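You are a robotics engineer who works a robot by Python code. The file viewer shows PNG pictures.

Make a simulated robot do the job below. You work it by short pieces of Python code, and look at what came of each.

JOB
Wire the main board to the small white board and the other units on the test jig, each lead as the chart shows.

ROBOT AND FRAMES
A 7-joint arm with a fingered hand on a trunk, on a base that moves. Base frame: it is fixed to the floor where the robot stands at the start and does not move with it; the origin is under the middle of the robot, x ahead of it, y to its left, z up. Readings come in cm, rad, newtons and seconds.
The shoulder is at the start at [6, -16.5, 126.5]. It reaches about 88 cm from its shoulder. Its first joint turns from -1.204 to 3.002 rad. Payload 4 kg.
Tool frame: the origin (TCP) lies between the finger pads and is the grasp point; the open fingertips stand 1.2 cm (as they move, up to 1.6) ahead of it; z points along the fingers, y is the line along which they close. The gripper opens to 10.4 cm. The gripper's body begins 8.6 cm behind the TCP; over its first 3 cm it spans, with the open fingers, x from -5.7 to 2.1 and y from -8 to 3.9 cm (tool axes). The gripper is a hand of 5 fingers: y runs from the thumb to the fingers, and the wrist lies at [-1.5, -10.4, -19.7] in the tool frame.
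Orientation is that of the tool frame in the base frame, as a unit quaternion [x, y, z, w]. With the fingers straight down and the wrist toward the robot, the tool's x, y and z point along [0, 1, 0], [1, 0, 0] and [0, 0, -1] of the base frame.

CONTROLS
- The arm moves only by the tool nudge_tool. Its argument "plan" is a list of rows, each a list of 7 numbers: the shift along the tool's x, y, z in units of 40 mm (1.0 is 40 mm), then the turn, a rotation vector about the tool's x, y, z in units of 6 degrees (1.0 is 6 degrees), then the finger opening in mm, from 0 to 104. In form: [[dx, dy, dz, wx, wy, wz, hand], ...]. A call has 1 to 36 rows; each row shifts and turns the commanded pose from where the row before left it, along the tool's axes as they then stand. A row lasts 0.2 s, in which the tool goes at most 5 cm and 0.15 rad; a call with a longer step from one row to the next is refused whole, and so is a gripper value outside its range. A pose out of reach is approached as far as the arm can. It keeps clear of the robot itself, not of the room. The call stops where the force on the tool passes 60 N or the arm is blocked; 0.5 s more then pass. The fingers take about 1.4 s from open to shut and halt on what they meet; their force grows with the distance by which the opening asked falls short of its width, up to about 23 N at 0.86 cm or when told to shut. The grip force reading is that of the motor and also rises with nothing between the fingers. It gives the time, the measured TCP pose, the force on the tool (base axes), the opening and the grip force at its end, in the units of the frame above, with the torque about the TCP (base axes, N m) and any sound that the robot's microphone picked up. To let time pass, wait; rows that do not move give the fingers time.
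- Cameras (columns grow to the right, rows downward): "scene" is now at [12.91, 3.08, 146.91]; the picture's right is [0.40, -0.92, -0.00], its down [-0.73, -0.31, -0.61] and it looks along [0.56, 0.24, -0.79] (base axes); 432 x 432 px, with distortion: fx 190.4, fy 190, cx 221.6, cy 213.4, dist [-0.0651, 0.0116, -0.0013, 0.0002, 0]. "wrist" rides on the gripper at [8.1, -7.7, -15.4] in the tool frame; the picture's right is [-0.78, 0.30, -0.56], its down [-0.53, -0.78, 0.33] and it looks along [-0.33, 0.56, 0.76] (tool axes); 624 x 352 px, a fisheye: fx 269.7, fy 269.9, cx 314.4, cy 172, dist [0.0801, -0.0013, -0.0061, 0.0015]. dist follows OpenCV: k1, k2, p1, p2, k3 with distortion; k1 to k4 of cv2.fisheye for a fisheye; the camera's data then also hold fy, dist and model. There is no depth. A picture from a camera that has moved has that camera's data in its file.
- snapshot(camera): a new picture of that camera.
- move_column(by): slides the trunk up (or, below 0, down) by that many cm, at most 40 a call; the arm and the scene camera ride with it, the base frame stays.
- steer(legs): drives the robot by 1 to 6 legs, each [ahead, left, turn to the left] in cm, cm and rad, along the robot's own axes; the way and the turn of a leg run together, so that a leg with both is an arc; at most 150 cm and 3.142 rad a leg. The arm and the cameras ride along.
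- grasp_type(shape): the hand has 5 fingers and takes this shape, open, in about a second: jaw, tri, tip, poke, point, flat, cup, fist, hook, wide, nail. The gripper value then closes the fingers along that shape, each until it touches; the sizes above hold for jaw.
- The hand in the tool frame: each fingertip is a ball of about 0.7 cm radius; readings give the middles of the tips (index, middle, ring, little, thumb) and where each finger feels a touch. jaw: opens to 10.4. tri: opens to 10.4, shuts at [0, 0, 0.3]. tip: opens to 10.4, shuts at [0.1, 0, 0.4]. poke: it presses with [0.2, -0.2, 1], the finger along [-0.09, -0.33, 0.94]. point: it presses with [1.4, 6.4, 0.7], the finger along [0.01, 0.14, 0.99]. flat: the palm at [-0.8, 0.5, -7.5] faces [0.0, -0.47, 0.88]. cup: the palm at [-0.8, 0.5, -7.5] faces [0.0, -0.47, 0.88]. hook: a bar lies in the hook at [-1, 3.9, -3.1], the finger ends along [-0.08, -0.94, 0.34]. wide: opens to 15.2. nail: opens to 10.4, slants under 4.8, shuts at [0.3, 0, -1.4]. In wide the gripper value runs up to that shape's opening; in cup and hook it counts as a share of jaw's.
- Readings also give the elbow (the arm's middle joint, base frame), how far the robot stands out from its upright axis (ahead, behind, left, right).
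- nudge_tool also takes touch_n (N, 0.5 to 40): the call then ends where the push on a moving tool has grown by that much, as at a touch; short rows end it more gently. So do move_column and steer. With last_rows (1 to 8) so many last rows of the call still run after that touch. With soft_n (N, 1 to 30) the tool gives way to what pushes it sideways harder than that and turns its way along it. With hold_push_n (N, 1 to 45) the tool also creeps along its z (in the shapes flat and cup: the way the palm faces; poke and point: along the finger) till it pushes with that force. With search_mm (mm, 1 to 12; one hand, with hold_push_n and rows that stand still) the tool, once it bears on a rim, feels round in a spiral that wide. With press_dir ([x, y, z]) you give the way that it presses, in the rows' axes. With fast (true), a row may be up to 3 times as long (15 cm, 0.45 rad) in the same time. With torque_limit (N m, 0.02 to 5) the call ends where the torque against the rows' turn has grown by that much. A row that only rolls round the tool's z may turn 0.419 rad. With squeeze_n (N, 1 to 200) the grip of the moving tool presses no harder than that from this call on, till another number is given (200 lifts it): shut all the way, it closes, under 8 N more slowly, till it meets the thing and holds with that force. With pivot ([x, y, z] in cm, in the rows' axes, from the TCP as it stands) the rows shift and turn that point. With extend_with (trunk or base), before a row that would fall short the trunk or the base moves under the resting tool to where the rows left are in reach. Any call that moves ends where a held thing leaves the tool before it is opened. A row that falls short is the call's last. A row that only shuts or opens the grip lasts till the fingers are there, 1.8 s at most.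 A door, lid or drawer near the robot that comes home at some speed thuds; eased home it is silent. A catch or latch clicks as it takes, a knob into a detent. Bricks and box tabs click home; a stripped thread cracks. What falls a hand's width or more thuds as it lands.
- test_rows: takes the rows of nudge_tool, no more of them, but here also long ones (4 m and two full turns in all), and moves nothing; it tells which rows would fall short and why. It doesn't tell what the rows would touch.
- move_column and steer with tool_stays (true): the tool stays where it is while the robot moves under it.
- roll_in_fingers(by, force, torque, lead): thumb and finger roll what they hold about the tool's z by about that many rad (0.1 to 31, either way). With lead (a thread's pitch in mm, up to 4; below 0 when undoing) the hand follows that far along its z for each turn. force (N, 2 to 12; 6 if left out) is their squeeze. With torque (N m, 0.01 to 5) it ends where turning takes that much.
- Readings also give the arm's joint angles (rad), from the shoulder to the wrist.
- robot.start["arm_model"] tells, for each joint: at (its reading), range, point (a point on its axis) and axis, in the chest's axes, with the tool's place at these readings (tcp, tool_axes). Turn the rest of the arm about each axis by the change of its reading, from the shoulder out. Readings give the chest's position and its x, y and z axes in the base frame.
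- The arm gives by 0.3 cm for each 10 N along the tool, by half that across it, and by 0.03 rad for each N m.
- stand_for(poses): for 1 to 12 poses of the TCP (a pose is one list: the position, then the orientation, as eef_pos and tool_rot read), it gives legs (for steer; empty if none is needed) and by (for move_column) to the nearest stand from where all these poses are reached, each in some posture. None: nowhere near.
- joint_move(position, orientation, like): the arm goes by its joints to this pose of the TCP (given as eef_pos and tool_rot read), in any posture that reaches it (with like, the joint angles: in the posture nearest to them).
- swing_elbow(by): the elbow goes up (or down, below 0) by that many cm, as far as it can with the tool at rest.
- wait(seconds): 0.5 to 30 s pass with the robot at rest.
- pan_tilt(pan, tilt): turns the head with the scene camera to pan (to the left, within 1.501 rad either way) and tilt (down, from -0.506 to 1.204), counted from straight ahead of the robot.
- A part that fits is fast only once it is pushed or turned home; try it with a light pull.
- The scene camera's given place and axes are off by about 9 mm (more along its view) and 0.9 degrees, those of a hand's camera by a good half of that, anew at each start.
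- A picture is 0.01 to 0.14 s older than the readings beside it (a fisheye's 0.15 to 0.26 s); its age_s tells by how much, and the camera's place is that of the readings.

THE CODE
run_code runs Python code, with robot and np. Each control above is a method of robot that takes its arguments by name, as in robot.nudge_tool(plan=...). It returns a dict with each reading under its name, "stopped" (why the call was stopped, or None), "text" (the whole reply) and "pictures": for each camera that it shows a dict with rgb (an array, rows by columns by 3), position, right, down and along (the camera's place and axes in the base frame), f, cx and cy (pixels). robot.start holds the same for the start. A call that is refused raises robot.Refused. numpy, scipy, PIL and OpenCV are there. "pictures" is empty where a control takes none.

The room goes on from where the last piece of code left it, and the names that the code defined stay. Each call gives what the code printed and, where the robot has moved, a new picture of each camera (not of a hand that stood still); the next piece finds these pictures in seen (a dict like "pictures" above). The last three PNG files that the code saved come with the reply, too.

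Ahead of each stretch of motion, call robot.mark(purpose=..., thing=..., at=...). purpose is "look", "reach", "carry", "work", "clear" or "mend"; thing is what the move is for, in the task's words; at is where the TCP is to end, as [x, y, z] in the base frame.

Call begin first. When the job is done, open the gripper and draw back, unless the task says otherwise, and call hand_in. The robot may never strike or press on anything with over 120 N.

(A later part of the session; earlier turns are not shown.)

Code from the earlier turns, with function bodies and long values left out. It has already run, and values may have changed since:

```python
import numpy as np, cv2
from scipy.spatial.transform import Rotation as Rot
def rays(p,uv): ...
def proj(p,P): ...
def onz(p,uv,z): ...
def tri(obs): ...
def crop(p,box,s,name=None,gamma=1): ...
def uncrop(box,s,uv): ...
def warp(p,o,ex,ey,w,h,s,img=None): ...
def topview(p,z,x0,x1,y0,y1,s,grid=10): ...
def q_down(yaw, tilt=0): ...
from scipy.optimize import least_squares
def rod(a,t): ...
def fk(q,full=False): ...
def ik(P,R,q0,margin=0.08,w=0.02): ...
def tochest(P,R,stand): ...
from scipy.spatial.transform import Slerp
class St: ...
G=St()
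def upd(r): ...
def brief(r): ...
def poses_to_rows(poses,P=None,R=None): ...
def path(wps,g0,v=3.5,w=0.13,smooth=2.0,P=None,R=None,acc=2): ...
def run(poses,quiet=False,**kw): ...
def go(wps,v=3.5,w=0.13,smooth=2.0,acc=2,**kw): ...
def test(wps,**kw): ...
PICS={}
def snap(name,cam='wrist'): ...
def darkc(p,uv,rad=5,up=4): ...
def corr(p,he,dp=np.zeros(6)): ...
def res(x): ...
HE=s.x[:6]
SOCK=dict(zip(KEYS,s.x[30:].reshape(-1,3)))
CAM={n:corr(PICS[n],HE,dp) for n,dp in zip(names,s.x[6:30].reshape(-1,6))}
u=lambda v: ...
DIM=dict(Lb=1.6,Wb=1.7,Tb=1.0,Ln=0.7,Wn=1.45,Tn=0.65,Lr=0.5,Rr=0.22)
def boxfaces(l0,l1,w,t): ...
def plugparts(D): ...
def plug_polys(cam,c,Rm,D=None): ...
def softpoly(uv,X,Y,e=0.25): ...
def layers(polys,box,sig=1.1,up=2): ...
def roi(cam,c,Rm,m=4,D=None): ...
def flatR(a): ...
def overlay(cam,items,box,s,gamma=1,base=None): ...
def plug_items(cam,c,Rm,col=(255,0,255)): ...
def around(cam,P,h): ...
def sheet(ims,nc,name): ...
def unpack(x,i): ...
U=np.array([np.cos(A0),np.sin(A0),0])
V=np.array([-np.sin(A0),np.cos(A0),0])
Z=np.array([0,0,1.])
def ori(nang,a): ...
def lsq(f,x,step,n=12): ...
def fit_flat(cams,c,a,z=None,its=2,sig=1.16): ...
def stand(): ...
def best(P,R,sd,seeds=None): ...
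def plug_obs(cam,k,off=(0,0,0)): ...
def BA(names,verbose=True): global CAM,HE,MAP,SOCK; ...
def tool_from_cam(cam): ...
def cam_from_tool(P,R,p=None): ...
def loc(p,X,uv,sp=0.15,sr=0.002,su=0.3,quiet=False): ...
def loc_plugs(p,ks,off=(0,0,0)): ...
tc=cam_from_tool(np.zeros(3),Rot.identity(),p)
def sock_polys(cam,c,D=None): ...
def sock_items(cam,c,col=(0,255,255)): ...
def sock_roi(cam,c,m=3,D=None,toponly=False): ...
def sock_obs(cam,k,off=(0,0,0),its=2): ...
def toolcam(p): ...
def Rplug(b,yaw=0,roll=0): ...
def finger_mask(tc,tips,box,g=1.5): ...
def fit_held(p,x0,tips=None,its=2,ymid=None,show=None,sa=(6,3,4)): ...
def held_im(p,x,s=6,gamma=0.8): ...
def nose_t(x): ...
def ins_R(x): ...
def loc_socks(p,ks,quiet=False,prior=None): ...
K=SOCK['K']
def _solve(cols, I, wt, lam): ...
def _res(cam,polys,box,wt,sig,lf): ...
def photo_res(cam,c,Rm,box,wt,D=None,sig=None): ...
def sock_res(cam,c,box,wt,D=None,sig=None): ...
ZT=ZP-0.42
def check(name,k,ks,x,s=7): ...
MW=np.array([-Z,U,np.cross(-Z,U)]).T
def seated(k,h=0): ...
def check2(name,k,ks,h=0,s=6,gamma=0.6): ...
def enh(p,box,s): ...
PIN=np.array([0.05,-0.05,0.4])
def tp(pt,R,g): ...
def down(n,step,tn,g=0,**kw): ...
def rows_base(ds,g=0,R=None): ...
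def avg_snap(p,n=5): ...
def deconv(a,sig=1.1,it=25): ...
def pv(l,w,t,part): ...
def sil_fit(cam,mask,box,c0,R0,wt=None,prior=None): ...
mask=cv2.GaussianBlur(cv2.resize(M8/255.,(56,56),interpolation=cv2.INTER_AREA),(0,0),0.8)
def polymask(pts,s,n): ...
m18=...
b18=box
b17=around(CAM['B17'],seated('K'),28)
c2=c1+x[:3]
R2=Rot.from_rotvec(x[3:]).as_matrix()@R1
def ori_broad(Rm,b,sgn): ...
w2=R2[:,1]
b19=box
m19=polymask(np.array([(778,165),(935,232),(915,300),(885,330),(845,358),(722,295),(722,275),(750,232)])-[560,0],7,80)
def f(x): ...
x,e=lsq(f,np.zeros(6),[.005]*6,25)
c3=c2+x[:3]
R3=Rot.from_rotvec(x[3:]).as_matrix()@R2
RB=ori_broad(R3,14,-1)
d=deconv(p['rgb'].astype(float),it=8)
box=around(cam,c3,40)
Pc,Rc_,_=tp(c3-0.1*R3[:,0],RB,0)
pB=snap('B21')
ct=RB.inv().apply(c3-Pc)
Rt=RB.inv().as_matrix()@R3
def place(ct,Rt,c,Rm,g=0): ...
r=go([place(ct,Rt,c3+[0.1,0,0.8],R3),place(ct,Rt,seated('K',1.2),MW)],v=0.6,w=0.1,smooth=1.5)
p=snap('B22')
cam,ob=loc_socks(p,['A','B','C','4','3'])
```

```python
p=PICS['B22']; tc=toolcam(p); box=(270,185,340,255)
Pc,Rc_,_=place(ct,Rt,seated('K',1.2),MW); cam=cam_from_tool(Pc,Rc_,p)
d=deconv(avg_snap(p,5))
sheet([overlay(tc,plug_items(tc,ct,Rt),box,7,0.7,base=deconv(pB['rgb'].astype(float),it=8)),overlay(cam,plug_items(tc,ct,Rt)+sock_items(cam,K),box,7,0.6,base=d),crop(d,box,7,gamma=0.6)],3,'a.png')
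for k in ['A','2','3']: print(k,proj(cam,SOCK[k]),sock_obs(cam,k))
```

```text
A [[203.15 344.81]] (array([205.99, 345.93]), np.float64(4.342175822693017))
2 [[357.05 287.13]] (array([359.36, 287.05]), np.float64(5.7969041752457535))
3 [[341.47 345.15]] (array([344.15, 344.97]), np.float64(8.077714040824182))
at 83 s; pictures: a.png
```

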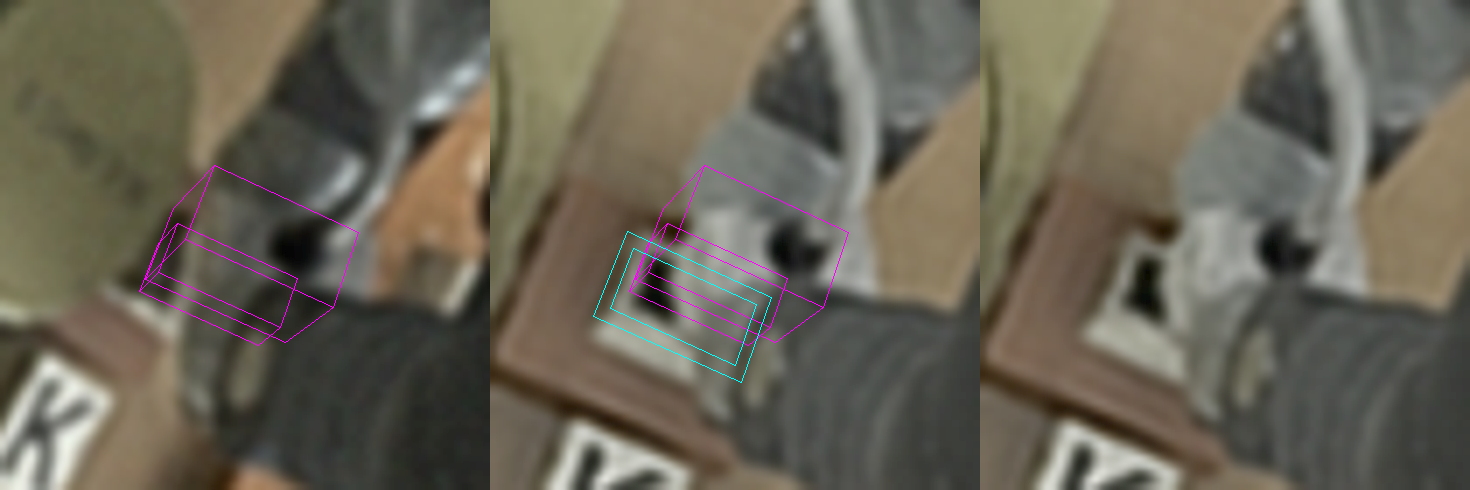

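```python
r=upd(robot.nudge_tool(plan=[[0,0,0,0,0,0,0]]*4,squeeze_n=7)); brief(r); print(r['fingertips'])
p=snap('B23'); tc=toolcam(p)
cam=cam_from_tool(Pc,Rc_,p); ob={k:sock_obs(cam,k)[0] for k in ['A','2','3']}
cam=loc(p,[SOCK[k] for k in ob],list(ob.values())); CAM['B23']=cam; G.P,G.R=tool_from_cam(cam); print(G.P-Pc)
d=deconv(avg_snap(p,5)); box=(278,195,328,245)
sheet([overlay(cam,plug_items(tc,ct,Rt)+sock_items(cam,K),box,11,0.6,base=d),crop(d,box,11,gamma=0.6)],2,'a.png')
```

```text
t 83.8 | eef_pos [75.12, 22.71, 83.4] | tool_rot [-0.021, 0.993, -0.005, -0.12] | wrist_force [0.7, 1.1, -1.1] | wrist_torque [-0.02, -0.02, 0.01] | finger_gap 0.0 | grip_force 7.8 | joint angles [0.52, 0.677, -0.536, 1.812, 0.684, -1.223, 0.649] | elbow [97.78, -13.8, 93.76]
   >> None ['mean force: [0.06, -0.07, -0.26]', 'touch: [[0.14, 0.42, 0.57], -, -, -, [-0.01, -0.64, 0.41]]', "joints allow a turn about the tool's z of: [1.222, -3.316]"]
[[0.33, 0.76, 0.5], [-0.8, -0.17, -5.85], [-2.5, -0.46, -6.61], [-3.74, -0.67, -6.99], [-0.07, -1.18, 0.31]]
loc n 3 d [0.1  0.   0.01] [ 0.   -0.02 -0.  ] rms px 0.07
[-0.16  0.01 -0.22]
at 84 s; pictures: scene, wrist, a.png
```

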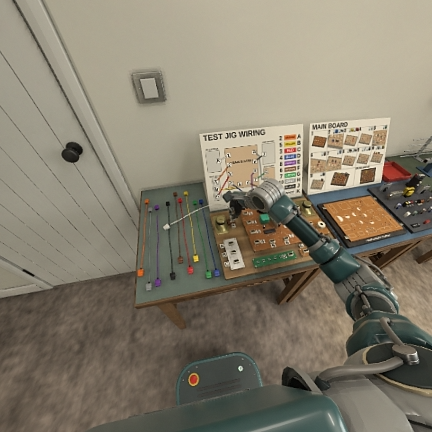

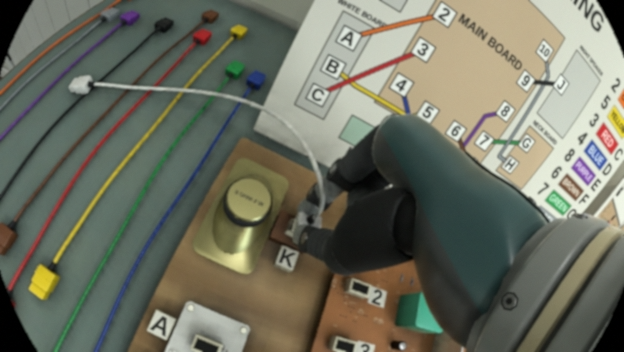

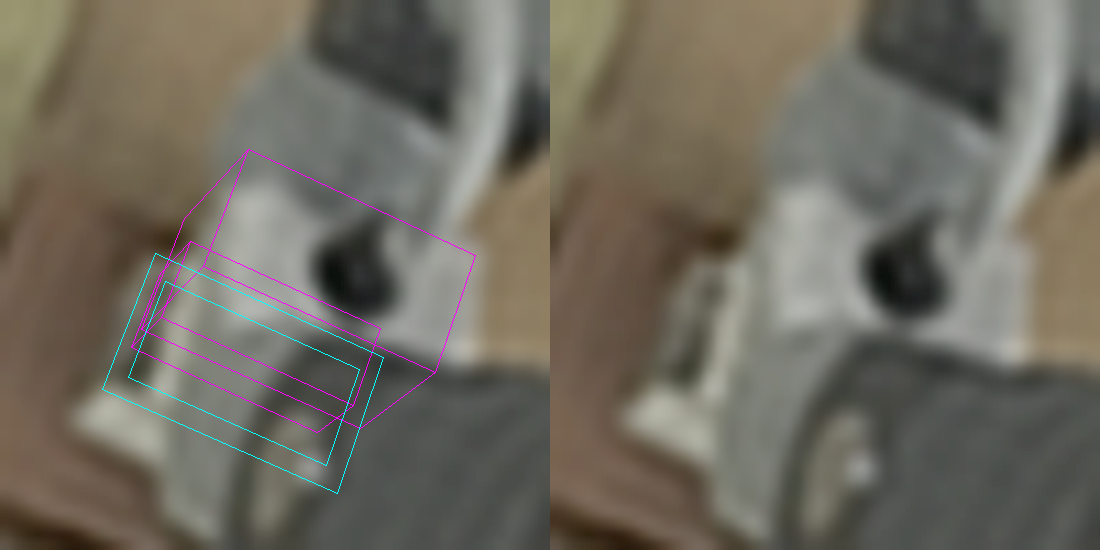

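```python
pts=[(pv(-1,-1,-1,'b'),(238,182)),(pv(-1,1,-1,'b'),(478,245)),(pv(-1,-1,1,'b'),(222,318)),(pv(0.15,0,0,'r'),(358,272)),(pv(1,-1,0,'n'),(170,330))]
uvs=uncrop(box,11,[b for a,b in pts]); Xs=np.array([a for a,b in pts])
tips=np.array(r['fingertips']); nrm=tips[4]-tips[0]; nrm/=np.linalg.norm(nrm); mid=np.array([0.065,-0.11,0.49])
def f(x):
    R=Rot.from_rotvec(x[3:]).as_matrix()@Rt; c=ct+x[:3]
    return np.r_[((proj(tc,c+Xs@R.T)-uvs)/0.7).ravel(),(R[:,2]-nrm)/0.07,R[:,2]@(c-mid)/0.05,x[:3]/0.15,x[3:]/0.2]
s=least_squares(f,np.zeros(6)); ct2=ct+s.x[:3]; Rt2=Rot.from_rotvec(s.x[3:]).as_matrix()@Rt
print(ct2,np.degrees(Rt.T@s.x[3:]),s.fun[:10])
robot.mark(purpose="work",thing="white lead, plug into socket K",at=(K+1.2*Z).tolist())
r=run([place(ct2,Rt2,seated('K',1.05),MW)]*1 if False else path([place(ct2,Rt2,seated('K',0.95),MW)],0,v=0.3,w=0.06,acc=1))
p=snap('B24'); cam=cam_from_tool(*place(ct2,Rt2,seated('K',0.95),MW)[:2],p); ob={k:sock_obs(cam,k)[0] for k in ['A','2','3'] if proj(cam,SOCK[k])[0,1]<346}
cam=loc(p,[SOCK[k] for k in ob],list(ob.values())); CAM['B24']=cam; G.P,G.R=tool_from_cam(cam); print(G.P+G.R.apply(ct2)-seated('K'))
d=deconv(avg_snap(p,3))
sheet([overlay(cam,plug_items(tc,ct2,Rt2)+sock_items(cam,K),box,9,0.6,base=d),crop(d,box,9,gamma=0.6)],2,'a.png')
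```

```text
[-0.1  -0.08  0.48] [-11.27   3.3    2.63] [ 0.19  0.38  0.48 -0.37 -0.58 -0.53  0.12 -0.09 -0.44  0.47]
t 85.3 | eef_pos [75.17, 22.74, 83.17] | tool_rot [0.075, 0.986, -0.021, -0.144] | wrist_force [0.5, 0.2, 0.3] | wrist_torque [-0.01, -0.02, 0.01] | finger_gap 0.05 | grip_force 7.1 | joint angles [0.511, 0.634, -0.511, 1.817, 0.6, -1.316, 0.841] | elbow [96.79, -13.74, 92.71]
   >> None ['touch: [[0.06, 0.25, 0.44], -, -, -, [-0.06, -0.61, 0.36]]', "joints allow a turn about the tool's z of: [1.047, -3.491]"]
   err [-0.09  0.02 -0.09] [-0.07  0.07  0.33]
loc n 2 d [ 0.23 -0.05 -0.27] [ 0.01 -0.01 -0.05] rms px 0.94
[0.25 0.04 0.69]
at 85 s; pictures: scene, wrist, a.png
```

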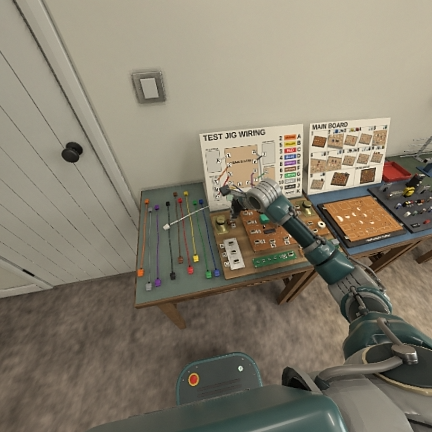

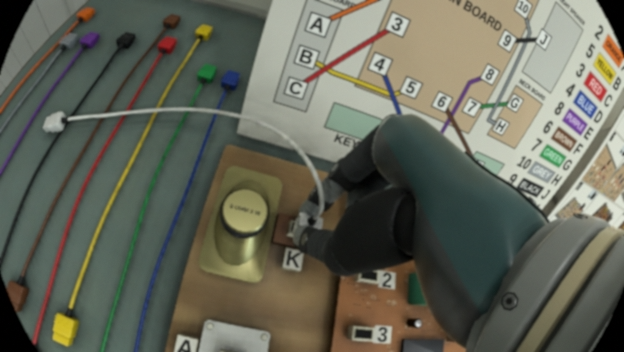

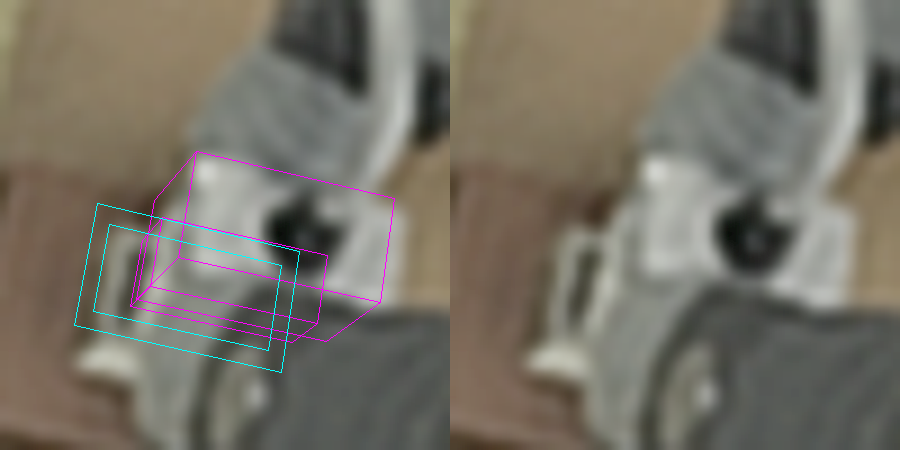

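```python
Pc,Rc_,_=place(ct2,Rt2,seated('K',0.95),MW); cam=cam_from_tool(Pc,Rc_,p); G.P,G.R=Pc,Rc_
print('3',sock_obs(cam,'3')[0]-proj(cam,SOCK['3'])[0])
im0=overlay(cam,sock_items(cam,K),box,9,0.6,base=d)
r=down(11,0.08,3)
r=upd(robot.wait(seconds=0.5)); brief(r)
p=snap('B25'); cam=corr(p,HE); print(G.P+G.R.apply(ct2)-seated('K'),cam['position']-cam_from_tool(Pc,Rc_)['position'])
uv=sock_obs(cam_from_tool(Pc-0.5*Z,Rc_,p),'3')[0]
s=least_squares(lambda x:np.r_[(proj(cam_from_tool(Pc+x,Rc_),SOCK['3'])[0]-uv)/0.3,x[:2]/0.05],np.zeros(3)); print('h',0.95+s.x[2])
d=deconv(avg_snap(p,3))
sheet([im0,overlay(tc,plug_items(tc,ct2,Rt2),box,9,0.6,base=d)],2,'a.png')
```

```text
3 [-1.16  1.47]
t 87.2 | eef_pos [75.12, 22.71, 83.11] | tool_rot [0.074, 0.987, -0.02, -0.145] | wrist_force [-0.3, 1.1, 3.0] | wrist_torque [0.01, 0.02, -0.01] | finger_gap 0.06 | grip_force 7.2 | joint angles [0.51, 0.634, -0.511, 1.813, 0.6, -1.309, 0.84] | elbow [96.79, -13.74, 92.71]
   >> stopped in row 7: the force on the tool changed by as much as was asked; the commanded pose now lies on the row's line, as far along as the tool got ['touch: [[0.13, 0.25, 0.44], -, -, -, [-0.13, -0.56, 0.41]]', "joints allow a turn about the tool's z of: [1.047, -3.316]", "stopped in row 7: the force on the tool changed by as much as was asked; the commanded pose now lies on the row's line, as far along as the tool got"]
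[[0.16, 0.82, 0.44], [-0.8, -0.17, -5.85], [-2.5, -0.46, -6.61], [-3.74, -0.67, -6.99], [-0.25, -1.14, 0.28]]
t 87.7 | eef_pos [75.12, 22.72, 83.11] | tool_rot [0.073, 0.987, -0.02, -0.144] | wrist_force [-0.9, 0.2, 2.4] | wrist_torque [-0.01, 0.01, 0.01] | finger_gap 0.06 | grip_force 6.9 | joint angles [0.51, 0.632, -0.513, 1.813, 0.599, -1.311, 0.84] | elbow [96.79, -13.74, 92.71]
   >> None ['mean force: [-0.03, -0.16, 2.5]', 'touch: [[0.11, 0.28, 0.41], -, -, -, [-0.08, -0.6, 0.44]]']
[-0.14 -0.    0.8 ] [-0.1  -0.05 -0.22]
h 0.680957715187033
at 88 s; pictures: scene, wrist, a.png
```

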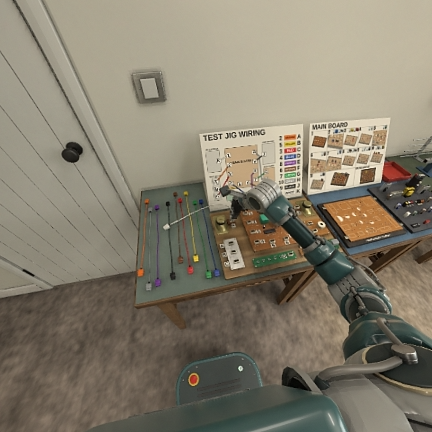

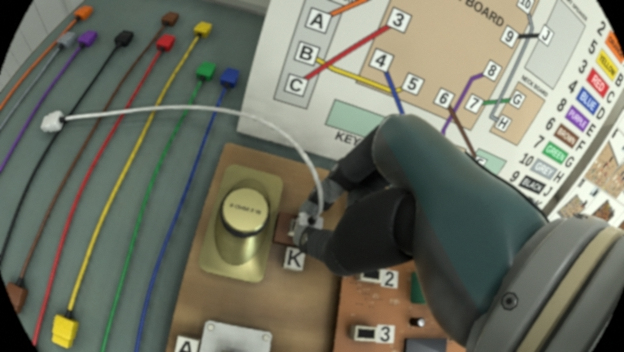

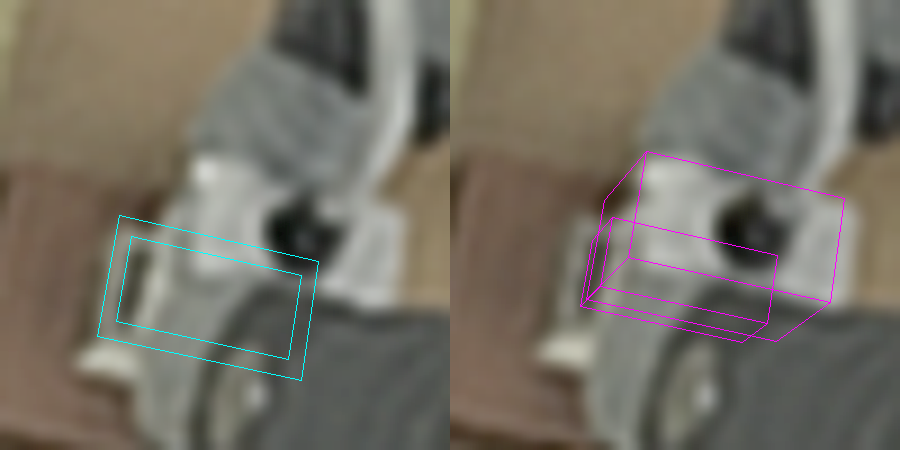

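```python
def hfit(p,ks,Pref,Rref):
    cam=cam_from_tool(Pref,Rref,p); uv={k:sock_obs(cam,k)[0] for k in ks}
    return uv
def still(n=4,g=0,**kw):
    r=upd(robot.nudge_tool(plan=[[0,0,0,0,0,0,g]]*n,**kw)); return r
r=upd(robot.nudge_tool(plan=rows_base([0.25*Z,-0.15*U-0.1*V,0*Z])))
r=down(12,0.08,3)
r=upd(robot.wait(seconds=0.5)); brief(r)
p=snap('B26'); print(G.P+G.R.apply(ct2)-seated('K'),corr(p,HE)['position']-cam_from_tool(Pc,Rc_)['position'])
d=deconv(avg_snap(p,3))
sheet([overlay(tc,plug_items(tc,ct2,Rt2),box,9,0.6,base=d),crop(d,box,9,gamma=0.6)],2,'a.png')
```

```text
t 90.3 | eef_pos [74.85, 22.65, 83.12] | tool_rot [0.073, 0.987, -0.02, -0.144] | wrist_force [-0.2, -0.3, 1.7] | wrist_torque [0.02, 0.02, 0.0] | finger_gap 0.05 | grip_force 7.2 | joint angles [0.51, 0.628, -0.515, 1.817, 0.595, -1.314, 0.843] | elbow [96.63, -13.95, 92.65]
   >> stopped in row 7: the force on the tool changed by as much as was asked; the commanded pose now lies on the row's line, as far along as the tool got ['touch: [[0.04, 0.2, 0.39], -, -, -, [-0.19, -0.6, 0.35]]', "joints allow a turn about the tool's z of: [1.047, -3.491]", "stopped in row 7: the force on the tool changed by as much as was asked; the commanded pose now lies on the row's line, as far along as the tool got"]
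[[0.16, 0.82, 0.44], [-0.8, -0.17, -5.85], [-2.5, -0.46, -6.61], [-3.74, -0.67, -6.99], [-0.29, -1.12, 0.27]]
t 90.8 | eef_pos [75.01, 22.68, 83.19] | tool_rot [0.075, 0.987, -0.02, -0.143] | wrist_force [0.3, 0.5, 2.2] | wrist_torque [0.01, 0.03, 0.0] | finger_gap 0.05 | grip_force 6.5 | joint angles [0.506, 0.632, -0.513, 1.822, 0.595, -1.314, 0.845] | elbow [96.73, -13.8, 92.94]
   >> None ['mean force: [-0.61, 0.46, 1.82]', 'touch: [[-0.07, 0.33, 0.34], -, -, -, [-0.24, -0.64, 0.29]]']
[-0.25 -0.04  0.88] [-0.18 -0.12 -0.27]
at 91 s; pictures: scene, wrist, a.png
```

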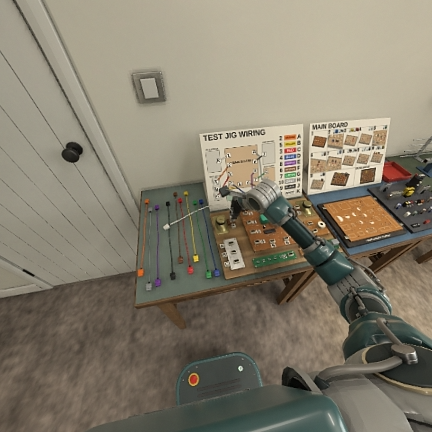

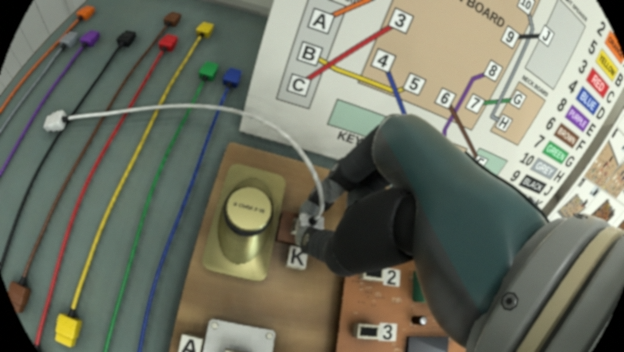

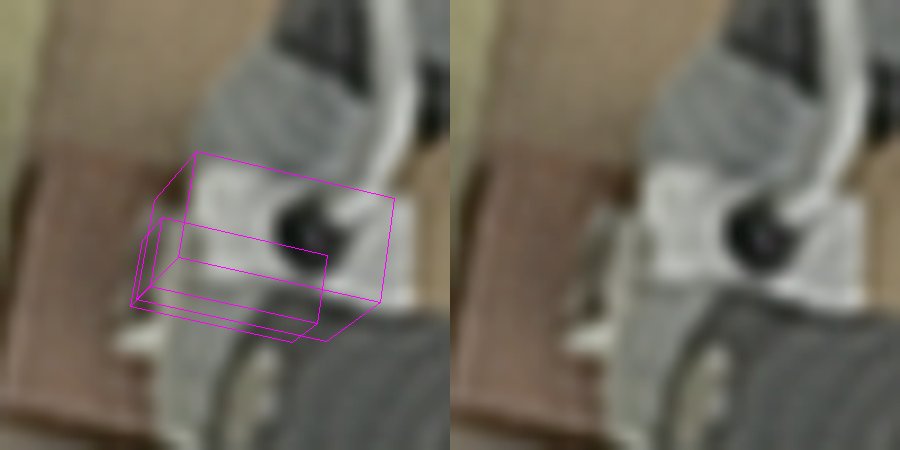

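```python
pts=[(pv(-1,-1,-1,'b'),(197,165)),(pv(-1,1,-1,'b'),(412,203)),(pv(-1,-1,1,'b'),(190,275)),(pv(0.15,0,0,'r'),(305,236)),(pv(1,-1,0,'b'),(168,274))]
uvs=uncrop(box,9,[b for a,b in pts]); Xs=np.array([a for a,b in pts])
tips=np.array([[0.16,0.82,0.44]]*4+[[-0.29,-1.12,0.27]]); nrm=tips[4]-tips[0]; nrm/=np.linalg.norm(nrm); mid=np.array([-0.1,-0.17,0.34])
ct,Rt=ct2,Rt2
def f(x):
    R=Rot.from_rotvec(x[3:]).as_matrix()@Rt; c=ct+x[:3]
    return np.r_[((proj(tc,c+Xs@R.T)-uvs)/0.5).ravel(),(R[:,2]-nrm)/0.1,R[:,2]@(c-mid)/0.05,x[:3]/0.15,x[3:]/0.2]
s=least_squares(f,np.zeros(6)); ct2=ct+s.x[:3]; Rt2=Rot.from_rotvec(s.x[3:]).as_matrix()@Rt
print(ct2,np.degrees(Rt.T@s.x[3:]),s.fun[:10])
# where the hand is now, from socket 3 and the rim contact
cam=corr(p,HE); cam=loc(p,[SOCK['3']],[sock_obs(cam,'3')[0]],sp=0.1); G.P,G.R=tool_from_cam(cam)
print('nose',G.P+G.R.apply(ct2+Rt2[:,0]*1.39)-K)
r=run([(G.P+0.3*Z,G.R,0)]+path([place(ct2,Rt2,seated('K',1.0),MW)],0,v=0.3,w=0.06,acc=1,P=G.P+0.3*Z),quiet=True); G.P,G.R,_=place(ct2,Rt2,seated('K',1.0),MW); Pc,Rc_=G.P,G.R
r=down(14,0.08,3)
r=upd(robot.wait(seconds=0.5)); brief(r)
p=snap('B27'); print(G.P+G.R.apply(ct2)-seated('K'),corr(p,HE)['position']-cam_from_tool(Pc,Rc_)['position'])
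d=deconv(avg_snap(p,3))
sheet([overlay(tc,plug_items(tc,ct2,Rt2),box,9,0.6,base=d),crop(d,box,9,gamma=0.6)],2,'a.png')
```

```text
[-0.25 -0.15  0.38] [-2.02 -1.56  5.2 ] [ 1.27  0.84 -1.13 -0.01 -0.12 -0.1  -0.23 -0.79 -0.01 -0.26]
loc n 1 d [ 0.04 -0.06  0.02] [-0.02 -0.02 -0.01] rms px 0.03
nose [ 0.07 -0.26  0.05]
t 94.1 | eef_pos [75.14, 22.82, 83.01] | tool_rot [0.092, 0.977, -0.01, -0.192] | wrist_force [0.1, -0.4, 0.4] | wrist_torque [0.0, 0.0, 0.02] | finger_gap 0.0 | grip_force 6.6 | joint angles [0.456, 0.635, -0.457, 1.82, 0.627, -1.243, 0.874] | elbow [96.73, -15.06, 91.94]
   >> stopped in row 8: the force on the tool changed by as much as was asked; the commanded pose now lies on the row's line, as far along as the tool got ['touch: [[0.09, 0.41, 0.49], -, -, -, [-0.05, -0.5, 0.34]]', "joints allow a turn about the tool's z of: [2.269, -3.491]", "stopped in row 8: the force on the tool changed by as much as was asked; the commanded pose now lies on the row's line, as far along as the tool got"]
[[0.16, 0.82, 0.44], [-0.8, -0.17, -5.85], [-2.5, -0.46, -6.61], [-3.74, -0.67, -6.99], [-0.23, -1.11, 0.28]]
t 94.6 | eef_pos [75.13, 22.81, 83.02] | tool_rot [0.092, 0.977, -0.01, -0.192] | wrist_force [0.7, -0.5, 0.3] | wrist_torque [0.03, 0.02, 0.01] | finger_gap 0.0 | grip_force 7.0 | joint angles [0.456, 0.635, -0.457, 1.82, 0.627, -1.243, 0.874] | elbow [96.73, -15.06, 91.94]
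   >> None ['mean force: [0.73, -0.29, 0.39]', 'touch: [[0.0, 0.35, 0.47], -, -, -, [-0.13, -0.51, 0.31]]']
[-0.02 -0.    0.75] [ 0.01 -0.01 -0.13]
at 95 s; pictures: scene, wrist, a.png
```

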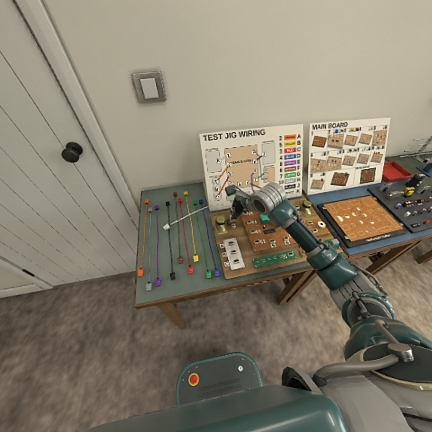

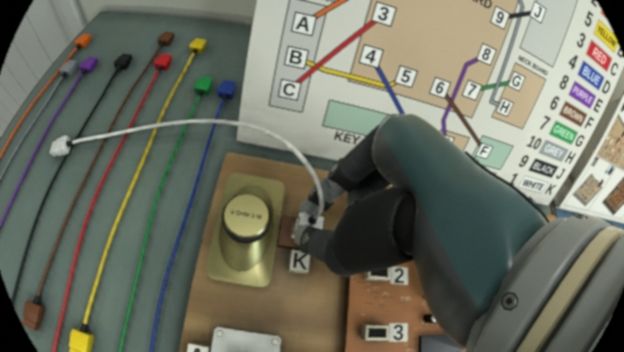

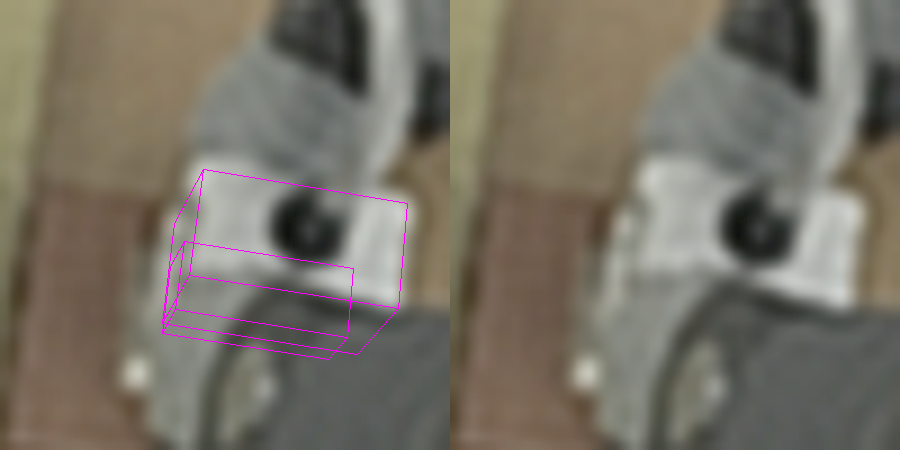

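```python
dn=G.R.inv().apply([0,0,-1.]).tolist()
r=upd(robot.nudge_tool(plan=[[0,0,0,0,0,0,0]]*8,hold_push_n=8,press_dir=dn,search_mm=3,squeeze_n=12)); brief(r); print(r['fingertips'])
p=snap('B28'); print(G.P+G.R.apply(ct2)-seated('K'))
d=deconv(avg_snap(p,3))
sheet([overlay(tc,plug_items(tc,ct2,Rt2),box,9,0.6,base=d),crop(d,box,9,gamma=0.6)],2,'a.png')
```

```text
t 107.2 | eef_pos [75.39, 22.65, 82.34] | tool_rot [0.094, 0.976, -0.024, -0.196] | wrist_force [-0.4, -0.5, 0.7] | wrist_torque [0.01, -0.06, -0.02] | finger_gap 0.0 | grip_force 11.4 | joint angles [0.45, 0.632, -0.449, 1.796, 0.653, -1.243, 0.859] | elbow [96.97, -15.07, 91.96]
   >> stopped in row 8: it sank and bears again, or is held from two sides; the commanded pose is now the measured one ['mean force: [0.31, -1.21, 5.18]', 'touch: [[0.41, 0.49, 0.56], -, -, -, [0.02, -0.52, 0.29]]', "joints allow a turn about the tool's z of: [2.443, -3.316]", 'the tool went since the first touch: [0.25, -0.15, -0.59]', 'heard: snap', 'stopped in row 8: it sank and bears again, or is held from two sides; the commanded pose is now the measured one']
[[0.47, 0.79, 0.57], [-0.8, -0.17, -5.85], [-2.5, -0.46, -6.61], [-3.74, -0.67, -6.99], [-0.16, -0.98, 0.23]]
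[ 0.23 -0.17  0.07]
at 107 s; pictures: scene, wrist, a.png
```

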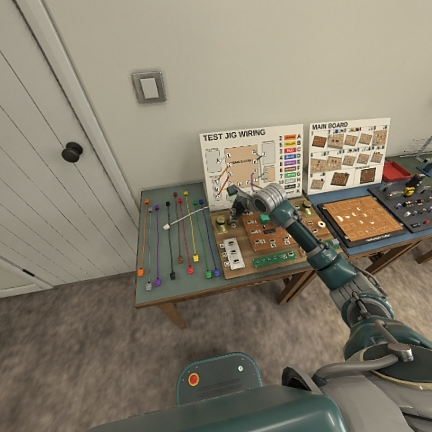

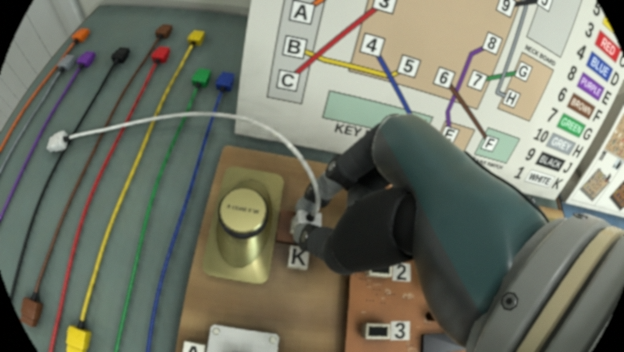

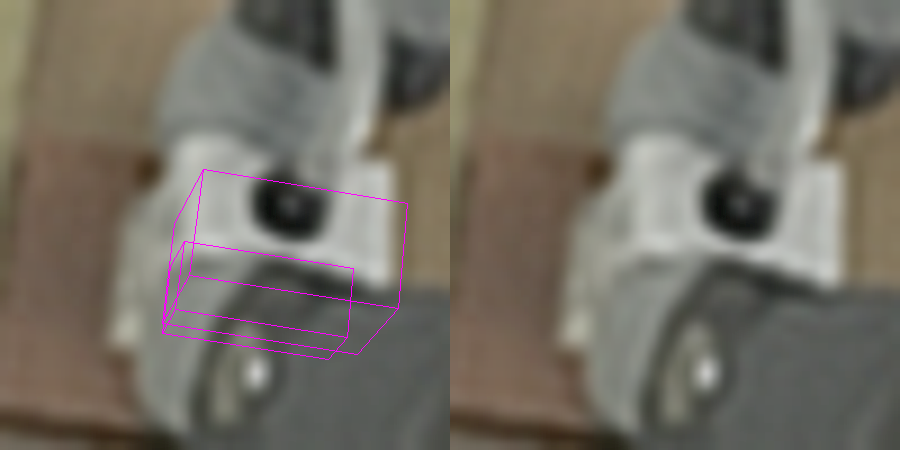

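```python
robot.mark(purpose="work",thing="white lead, light pull at socket K",at=(G.P+0.1*Z).tolist())
r=upd(robot.nudge_tool(plan=rows_base([0.06*Z]*5),touch_n=3)); brief(r)
robot.mark(purpose="clear",thing="white lead, plug in socket K",at=(G.P+[1,-3,6]).tolist())
P0,R0=G.P,G.R
r=run([(P0,R0,20)]*3+path([(P0+[0.5,0,2],R0,22),(P0+[1,-3,7],R0,22)],20,v=1.5))
p=snap('B29'); cam,ob=loc_socks(p,['A','B','C','4','3','K1'][:5]); G.P,G.R=tool_from_cam(cam); CAM['B29']=cam
d=deconv(avg_snap(p,3)); box=around(cam,seated('K'),22)
sheet([overlay(cam,plug_items(cam,seated('K'),MW),box,9,0.7,base=d),crop(d,box,9,gamma=0.7),crop(d,around(cam,[50,25,78.6],22),9,gamma=0.7)],3,'a.png')
```

```text
t 108.9 | eef_pos [75.39, 22.63, 82.37] | tool_rot [0.094, 0.976, -0.024, -0.196] | wrist_force [1.2, -0.9, -3.5] | wrist_torque [0.04, -0.07, -0.01] | finger_gap 0.0 | grip_force 11.9 | joint angles [0.45, 0.632, -0.449, 1.801, 0.649, -1.244, 0.86] | elbow [96.97, -15.07, 91.96]
   >> stopped in row 5: the force on the tool changed by as much as was asked; the commanded pose now lies on the row's line, as far along as the tool got ['touch: [[0.34, 0.39, 0.53], -, -, -, [0.12, -0.49, 0.4]]', "joints allow a turn about the tool's z of: [2.443, -3.316]", "stopped in row 5: the force on the tool changed by as much as was asked; the commanded pose now lies on the row's line, as far along as the tool got"]
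t 112.4 | eef_pos [76.39, 19.75, 89.46] | tool_rot [0.094, 0.976, -0.024, -0.196] | wrist_force [-0.5, 0.7, 0.6] | wrist_torque [0.01, -0.01, 0.0] | finger_gap 2.01 | grip_force 0.0 | joint angles [0.482, 0.714, -0.375, 1.984, 0.745, -1.417, 0.925] | elbow [99.12, -14.96, 94.0]
   >> None ["joints allow a turn about the tool's z of: [2.094, -3.665]"]
   err [0.   0.12 0.09] [0. 0. 0.]
loc n 2 d [ 0.09  0.05 -0.02] [ 0.01 -0.02 -0.01] rms px 0.04
   {'A': [0.1, -0.1], '4': [-0.0, 0.0]}
at 112 s; pictures: scene, wrist, a.png
```

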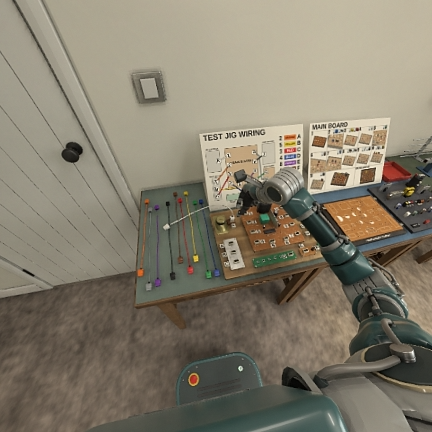

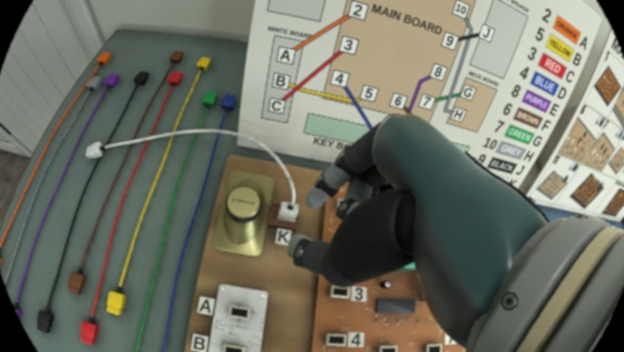

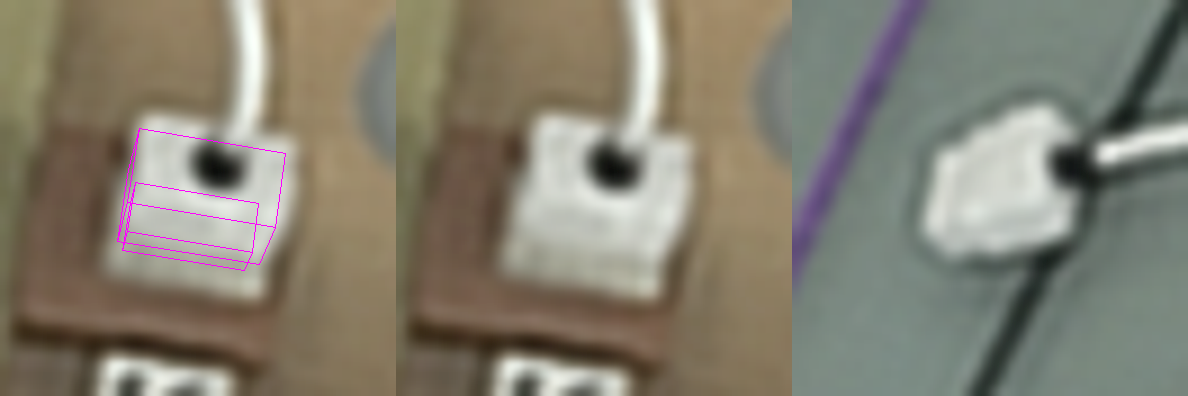

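```python
lib8=r'''
def fit6(cams,c0,R0,rest=None,sc=0.5,sa=0.4,its=3,masks=None,k=25.):
    """free plug from one or more views; rest: height of what its lowest corner lies on"""
    c,R=np.array(c0,float),np.array(R0)
    VV=np.vstack([v for v,f in plugparts(DIM)[1:]])
    for it in range(its):
        rs=[roi(cm,c,R,4 if it<its-1 else 3) for cm in cams]
        if masks: rs=[(b,w*m(b)) if m else (b,w) for (b,w),m in zip(rs,masks)]
        def f(x):
            c_=c+x[:3]; R_=Rot.from_rotvec(x[3:]).as_matrix()@R
            out=[photo_res(cm,c_,R_,*r)/k for cm,r in zip(cams,rs)]
            out+=[(c_-c0)/sc,Rot.from_matrix(R_@np.array(R0).T).as_rotvec()/sa]
            if rest is not None: out.append([((c_+VV@R_.T)[:,2].min()-rest)/0.04])
            return np.concatenate(out)
        x,e=lsq(f,np.zeros(6),[.005]*3+[.008]*3,8); c=c+x[:3]; R=Rot.from_rotvec(x[3:]).as_matrix()@R
    return c,R,e*k
def angs(R):
    l=R[:,0]; return np.degrees([np.arctan2(l[1],l[0]),-np.arcsin(l[2]),np.arcsin(R[2,1])]).round(1)
def mkR(head,pitch=0,roll=0): return flatR(np.radians(head))@rod(np.array([0,1.,0]),np.radians(pitch))@rod(np.array([1.,0,0]),np.radians(roll))
'''
open('lib8.py','w').write(lib8); exec(lib8)
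cam=CAM['B29']; c0=onz(cam,(94.5,150.5),78.75)[0]; print(c0, onz(CAM['B23'],(81,84),78.75))
c,Rm,e=fit6([cam,CAM['B23']],c0+[0.3,0,0],mkR(200,15),rest=ZT); print(c,angs(Rm),e)
sheet([overlay(cm,plug_items(cm,c,Rm),around(cm,c,18),9,0.7) for cm in [cam,CAM['B23'],CAM['B18']]],3,'a.png')
topview(cam,78.4,42,62,16,34,30,5).save('b.png')
```

```text
[50.23 25.2  78.75] [[50.15 25.3  78.75]]
[50.32 25.41 78.73] [-156.8    9.8    2.3] 4.058357937113837
at 112 s; pictures: a.png, b.png
```

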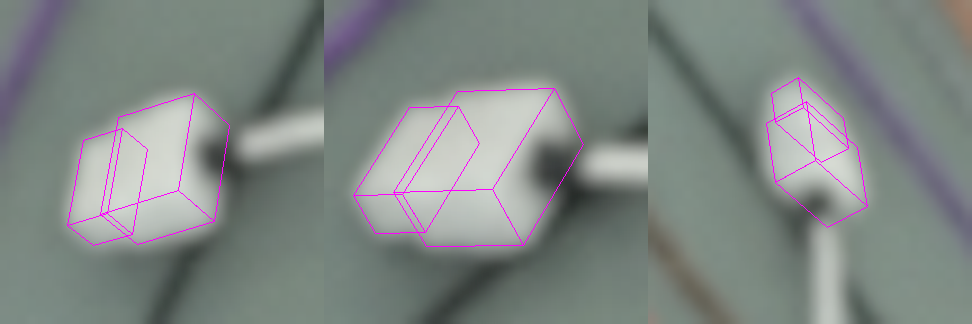

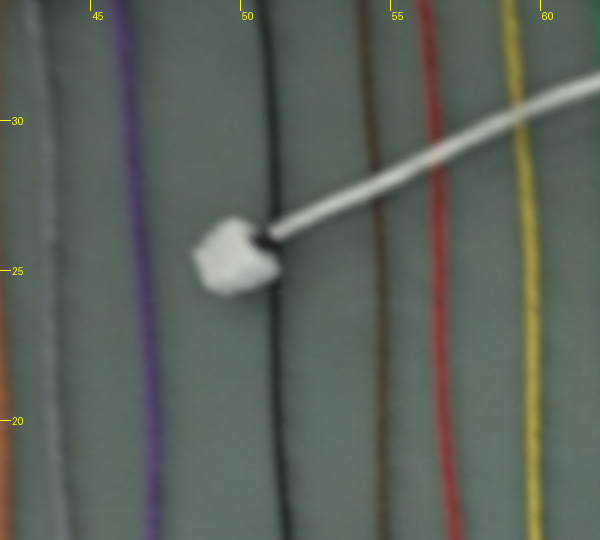

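```python
cw,Rw=c,Rm; hd=np.radians(angs(Rw)[0]); OP=ori(hd,35)
PIN=np.array([0.0,-0.07,0.4])
wps=[tp([70,20,93],Slerp([0,1],Rot.concatenate([G.R,OP]))(0.4),22),tp(cw+[2.5,0.5,7],OP,22),tp(cw+[0.3,0.1,2.0],OP,21)]
print(test(wps)[:80])
robot.mark(purpose="reach",thing="white lead, free plug",at=cw.tolist())
r=go(wps)
def rawcam(p,P,R):
    return cam_from_tool(P,R,p)
p=snap('C1'); cam=corr(p,HE); Pc,Rc_,_=wps[-1]; print(cam['position']-cam_from_tool(Pc,Rc_)['position'])
c,Rm,e=fit6([cam],cw,Rw,rest=ZT,sa=0.15); print(c,angs(Rm),e)
sheet([overlay(cam,plug_items(cam,c,Rm),around(cam,c,40),6,0.7)],1,'a.png')
```

```text
every row is in reach
fingertips at the last pose, as now bent (base frame): [[4
t 115.2 | eef_pos [50.71, 25.53, 81.27] | tool_rot [-0.193, 0.933, -0.063, -0.296] | wrist_force [-0.2, 0.2, 0.4] | wrist_torque [-0.03, 0.01, 0.0] | finger_gap 1.98 | grip_force 0.1 | joint angles [0.691, 0.19, -0.642, 1.312, 0.962, -1.033, 0.302] | elbow [82.53, -6.16, 91.89]
   >> None ["joints allow a turn about the tool's z of: [2.094, -1.222]"]
   err [-0.1  -0.14  0.21] [-0.27  0.15  0.23]
[-0.11 -0.01  0.35]
[50.18 25.46 78.84] [-148.4    8.3   15.5] 12.49507535102255
at 115 s; pictures: scene, wrist, a.png
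```

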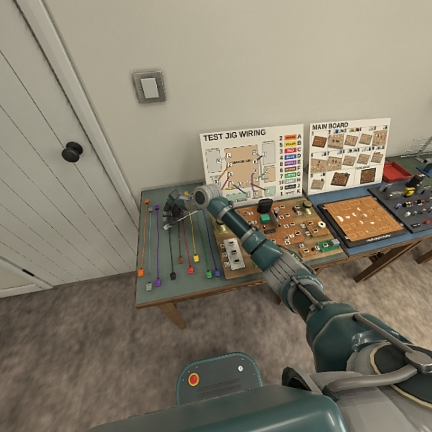

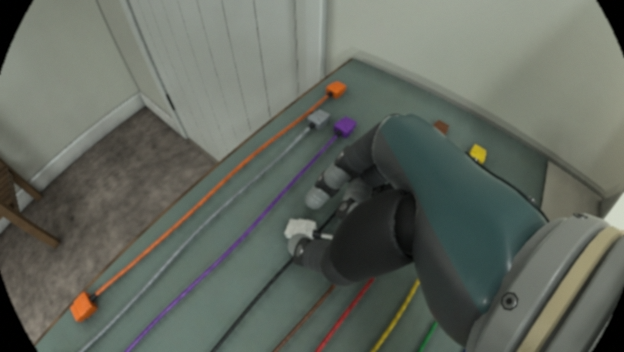

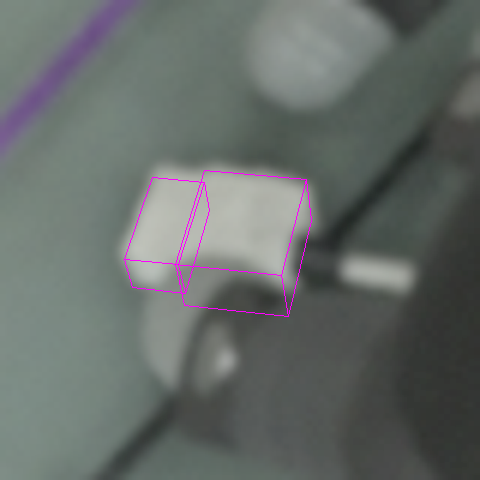

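```python
def fmask(p,g=1.5):
    tc=toolcam(p); return lambda box:finger_mask(tc,np.array(p['tips']),box,g)
# the hand's place: fit the camera shift so the plug (known from earlier views) matches
def loc_by_plug(p,Pc,Rc_,c,Rm,turn=True):
    cam=cam_from_tool(Pc,Rc_,p)
    c1,R1,e=fit6([cam],c,Rm,sc=0.25,sa=0.06,masks=[fmask(p)]); return cam,c1,R1,e
Pm=(Pc*2+G.P+tool_from_cam(corr(p,HE))[0])/4
cam,c1,R1,e=loc_by_plug(p,Pm,Rc_,cw,Rw); print(c1-cw,angs(R1),e)
im0=overlay(cam,plug_items(cam,c1,R1),around(cam,c1,30),7,0.7)
G.P,G.R=Pm,Rc_
OP=ori(np.radians(angs(R1)[0]),35); t=c1-0.12*R1[:,0]
poses=[tp(t+h*Z,OP,21) for h in [1.7,1.4,1.15,0.95]+list(np.arange(0.8,-0.6,-0.12))]
r=run(poses,touch_n=2.5); print(r['fingertips'],G.P+G.R.apply(PIN))
p=snap('C2'); tc=toolcam(p)
ct,Rt,e=fit6([tc],np.array([-0.05,0,0.75]),OP.inv().as_matrix()@R1,sc=0.15,sa=0.06,masks=[fmask(p)]); print(ct,Rt.T,e)
sheet([im0,overlay(tc,plug_items(tc,ct,Rt),(272,190,332,250),7,0.7)],2,'a.png')
```

```text
[-0.03  0.04  0.02] [-155.6    9.6    5.2] 5.145712973518965
t 118.3 | eef_pos [50.54, 25.69, 79.16] | tool_rot [-0.202, 0.931, -0.065, -0.296] | wrist_force [0.5, -0.3, 1.1] | wrist_torque [-0.02, 0.04, -0.01] | finger_gap 1.99 | grip_force 0.1 | joint angles [0.682, 0.176, -0.648, 1.25, 0.986, -0.998, 0.23] | elbow [81.98, -6.33, 91.41]
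   >> stopped in row 13: the force on the tool changed by as much as was asked; the commanded pose now lies on the row's line, as far along as the tool got ['touch: [-, -, -, -, [-0.66, -1.93, 1.16]]', "joints allow a turn about the tool's z of: [1.92, -1.047]", "stopped in row 13: the force on the tool changed by as much as was asked; the commanded pose now lies on the row's line, as far along as the tool got"]
   err [-0.04  0.04  0.58] [-0.2   0.23  0.11]
[[0.02, 1.82, 0.35], [-0.78, -0.38, -4.7], [-2.45, -0.69, -5.42], [-3.66, -0.81, -6.27], [0.0, -1.95, 0.31]] [50.36 25.53 78.83]
[-0.05 -0.09  0.68] [[ 0.74 -0.02  0.68]
 [ 0.05 -0.99 -0.09]
 [ 0.67  0.1  -0.73]] 7.132966008058156
at 118 s; pictures: scene, wrist, a.png
```

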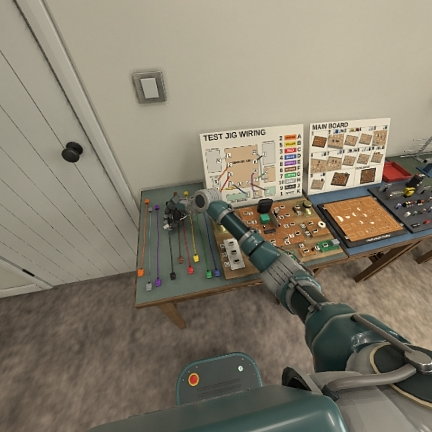

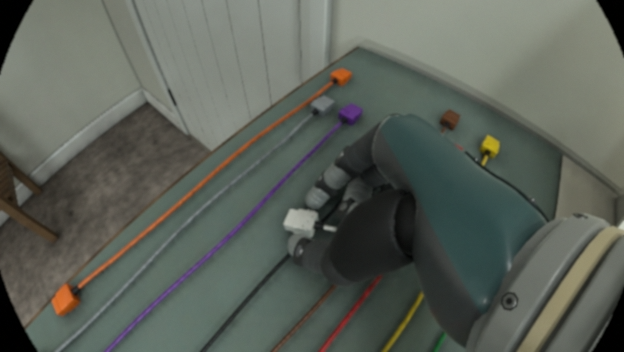

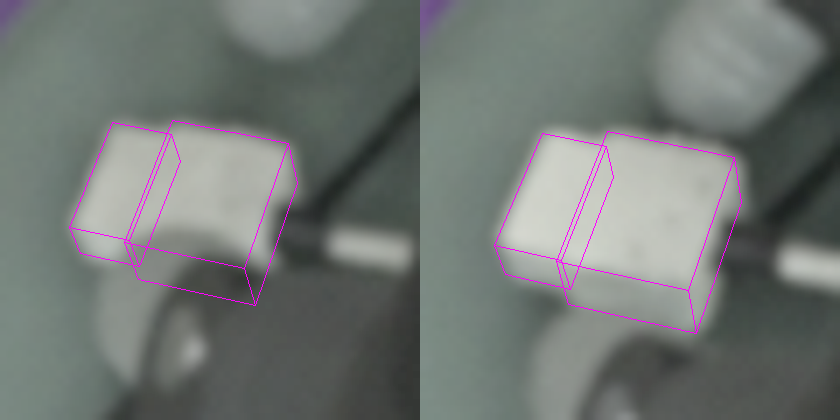

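```python
dn=G.R.inv().apply([0,0,-1.]).tolist()
r=upd(robot.nudge_tool(plan=[[0,0,0,0,0,0,21]]*2+[[0,0,0,0,0,0,0]]*2,hold_push_n=3,press_dir=dn,squeeze_n=10)); G.g=0; brief(r); print(r['fingertips'])
robot.mark(purpose="carry",thing="white lead, second plug to socket 1",at=(SOCK['1']+2*Z).tolist())
r=go([(G.P+[0,0,0.8],OP,0),(G.P+[1.5,0,3],OP,0)],v=0.9,smooth=1); print(r['fingertips'])
def fit_hand(p,ct,Rt,sc=0.15,sa=0.1,show=True):
    tc=toolcam(p); c,R,e=fit6([tc],ct,Rt,sc=sc,sa=sa,masks=[fmask(p,2)],k=35)
    l=R[:,0]; print('held',c,'b %.1f yaw %.1f roll %.1f'%(np.degrees(np.arctan2(l[0],l[2])),np.degrees(np.arcsin(l[1])),np.degrees(np.arcsin(R[1,2]))),'nose',c+1.39*l,'e %.1f'%e)
    return c,R
p=snap('C3'); ct3,Rt3=fit_hand(p,ct,Rt)
sheet([overlay(tc,plug_items(tc,ct,Rt),(272,190,332,250),7,0.7,base=p['rgb']),overlay(tc,plug_items(tc,ct3,Rt3),(272,190,332,250),7,0.7,base=p['rgb'])],2,'a.png')
```

```text
t 120.2 | eef_pos [50.63, 25.55, 79.41] | tool_rot [-0.202, 0.931, -0.065, -0.296] | wrist_force [1.3, -1.4, 1.5] | wrist_torque [-0.06, -0.02, 0.0] | finger_gap 0.53 | grip_force 10.4 | joint angles [0.682, 0.178, -0.646, 1.251, 0.988, -0.998, 0.23] | elbow [81.98, -6.33, 91.41]
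   >> None ['mean force: [1.35, -1.19, 2.47]', 'touch: [[0.23, 0.49, 0.35], -, -, -, [-0.04, -1.13, 0.51]]', "joints allow a turn about the tool's z of: [1.92, -1.047]"]
[[0.03, 1.02, 0.44], [-0.83, -0.32, -5.44], [-2.5, -0.7, -6.06], [-3.61, -0.76, -6.57], [0.0, -1.63, 0.4]]
t 121.8 | eef_pos [52.1, 25.78, 82.22] | tool_rot [-0.203, 0.931, -0.064, -0.295] | wrist_force [0.0, 0.7, -0.6] | wrist_torque [-0.01, 0.0, -0.01] | finger_gap 0.72 | grip_force 4.8 | joint angles [0.7, 0.216, -0.627, 1.326, 0.998, -1.061, 0.272] | elbow [83.12, -6.56, 91.9]
   >> None ['touch: [[-0.06, 0.61, 0.42], -, -, -, [-0.11, -0.96, 0.39]]', "joints allow a turn about the tool's z of: [2.094, -1.222]"]
   err [-0.03  0.23 -0.19] [-0.03  0.16  0.19]
[[0.09, 1.04, 0.47], [-0.76, -0.32, -5.73], [-2.54, -0.56, -6.4], [-3.72, -0.58, -7.0], [-0.09, -1.57, 0.34]]
held [ 0.1  -0.24  0.49] b 45.9 yaw -7.5 roll 9.6 nose [ 1.08 -0.42  1.45] e 9.4
at 122 s; pictures: scene, wrist, a.png
```

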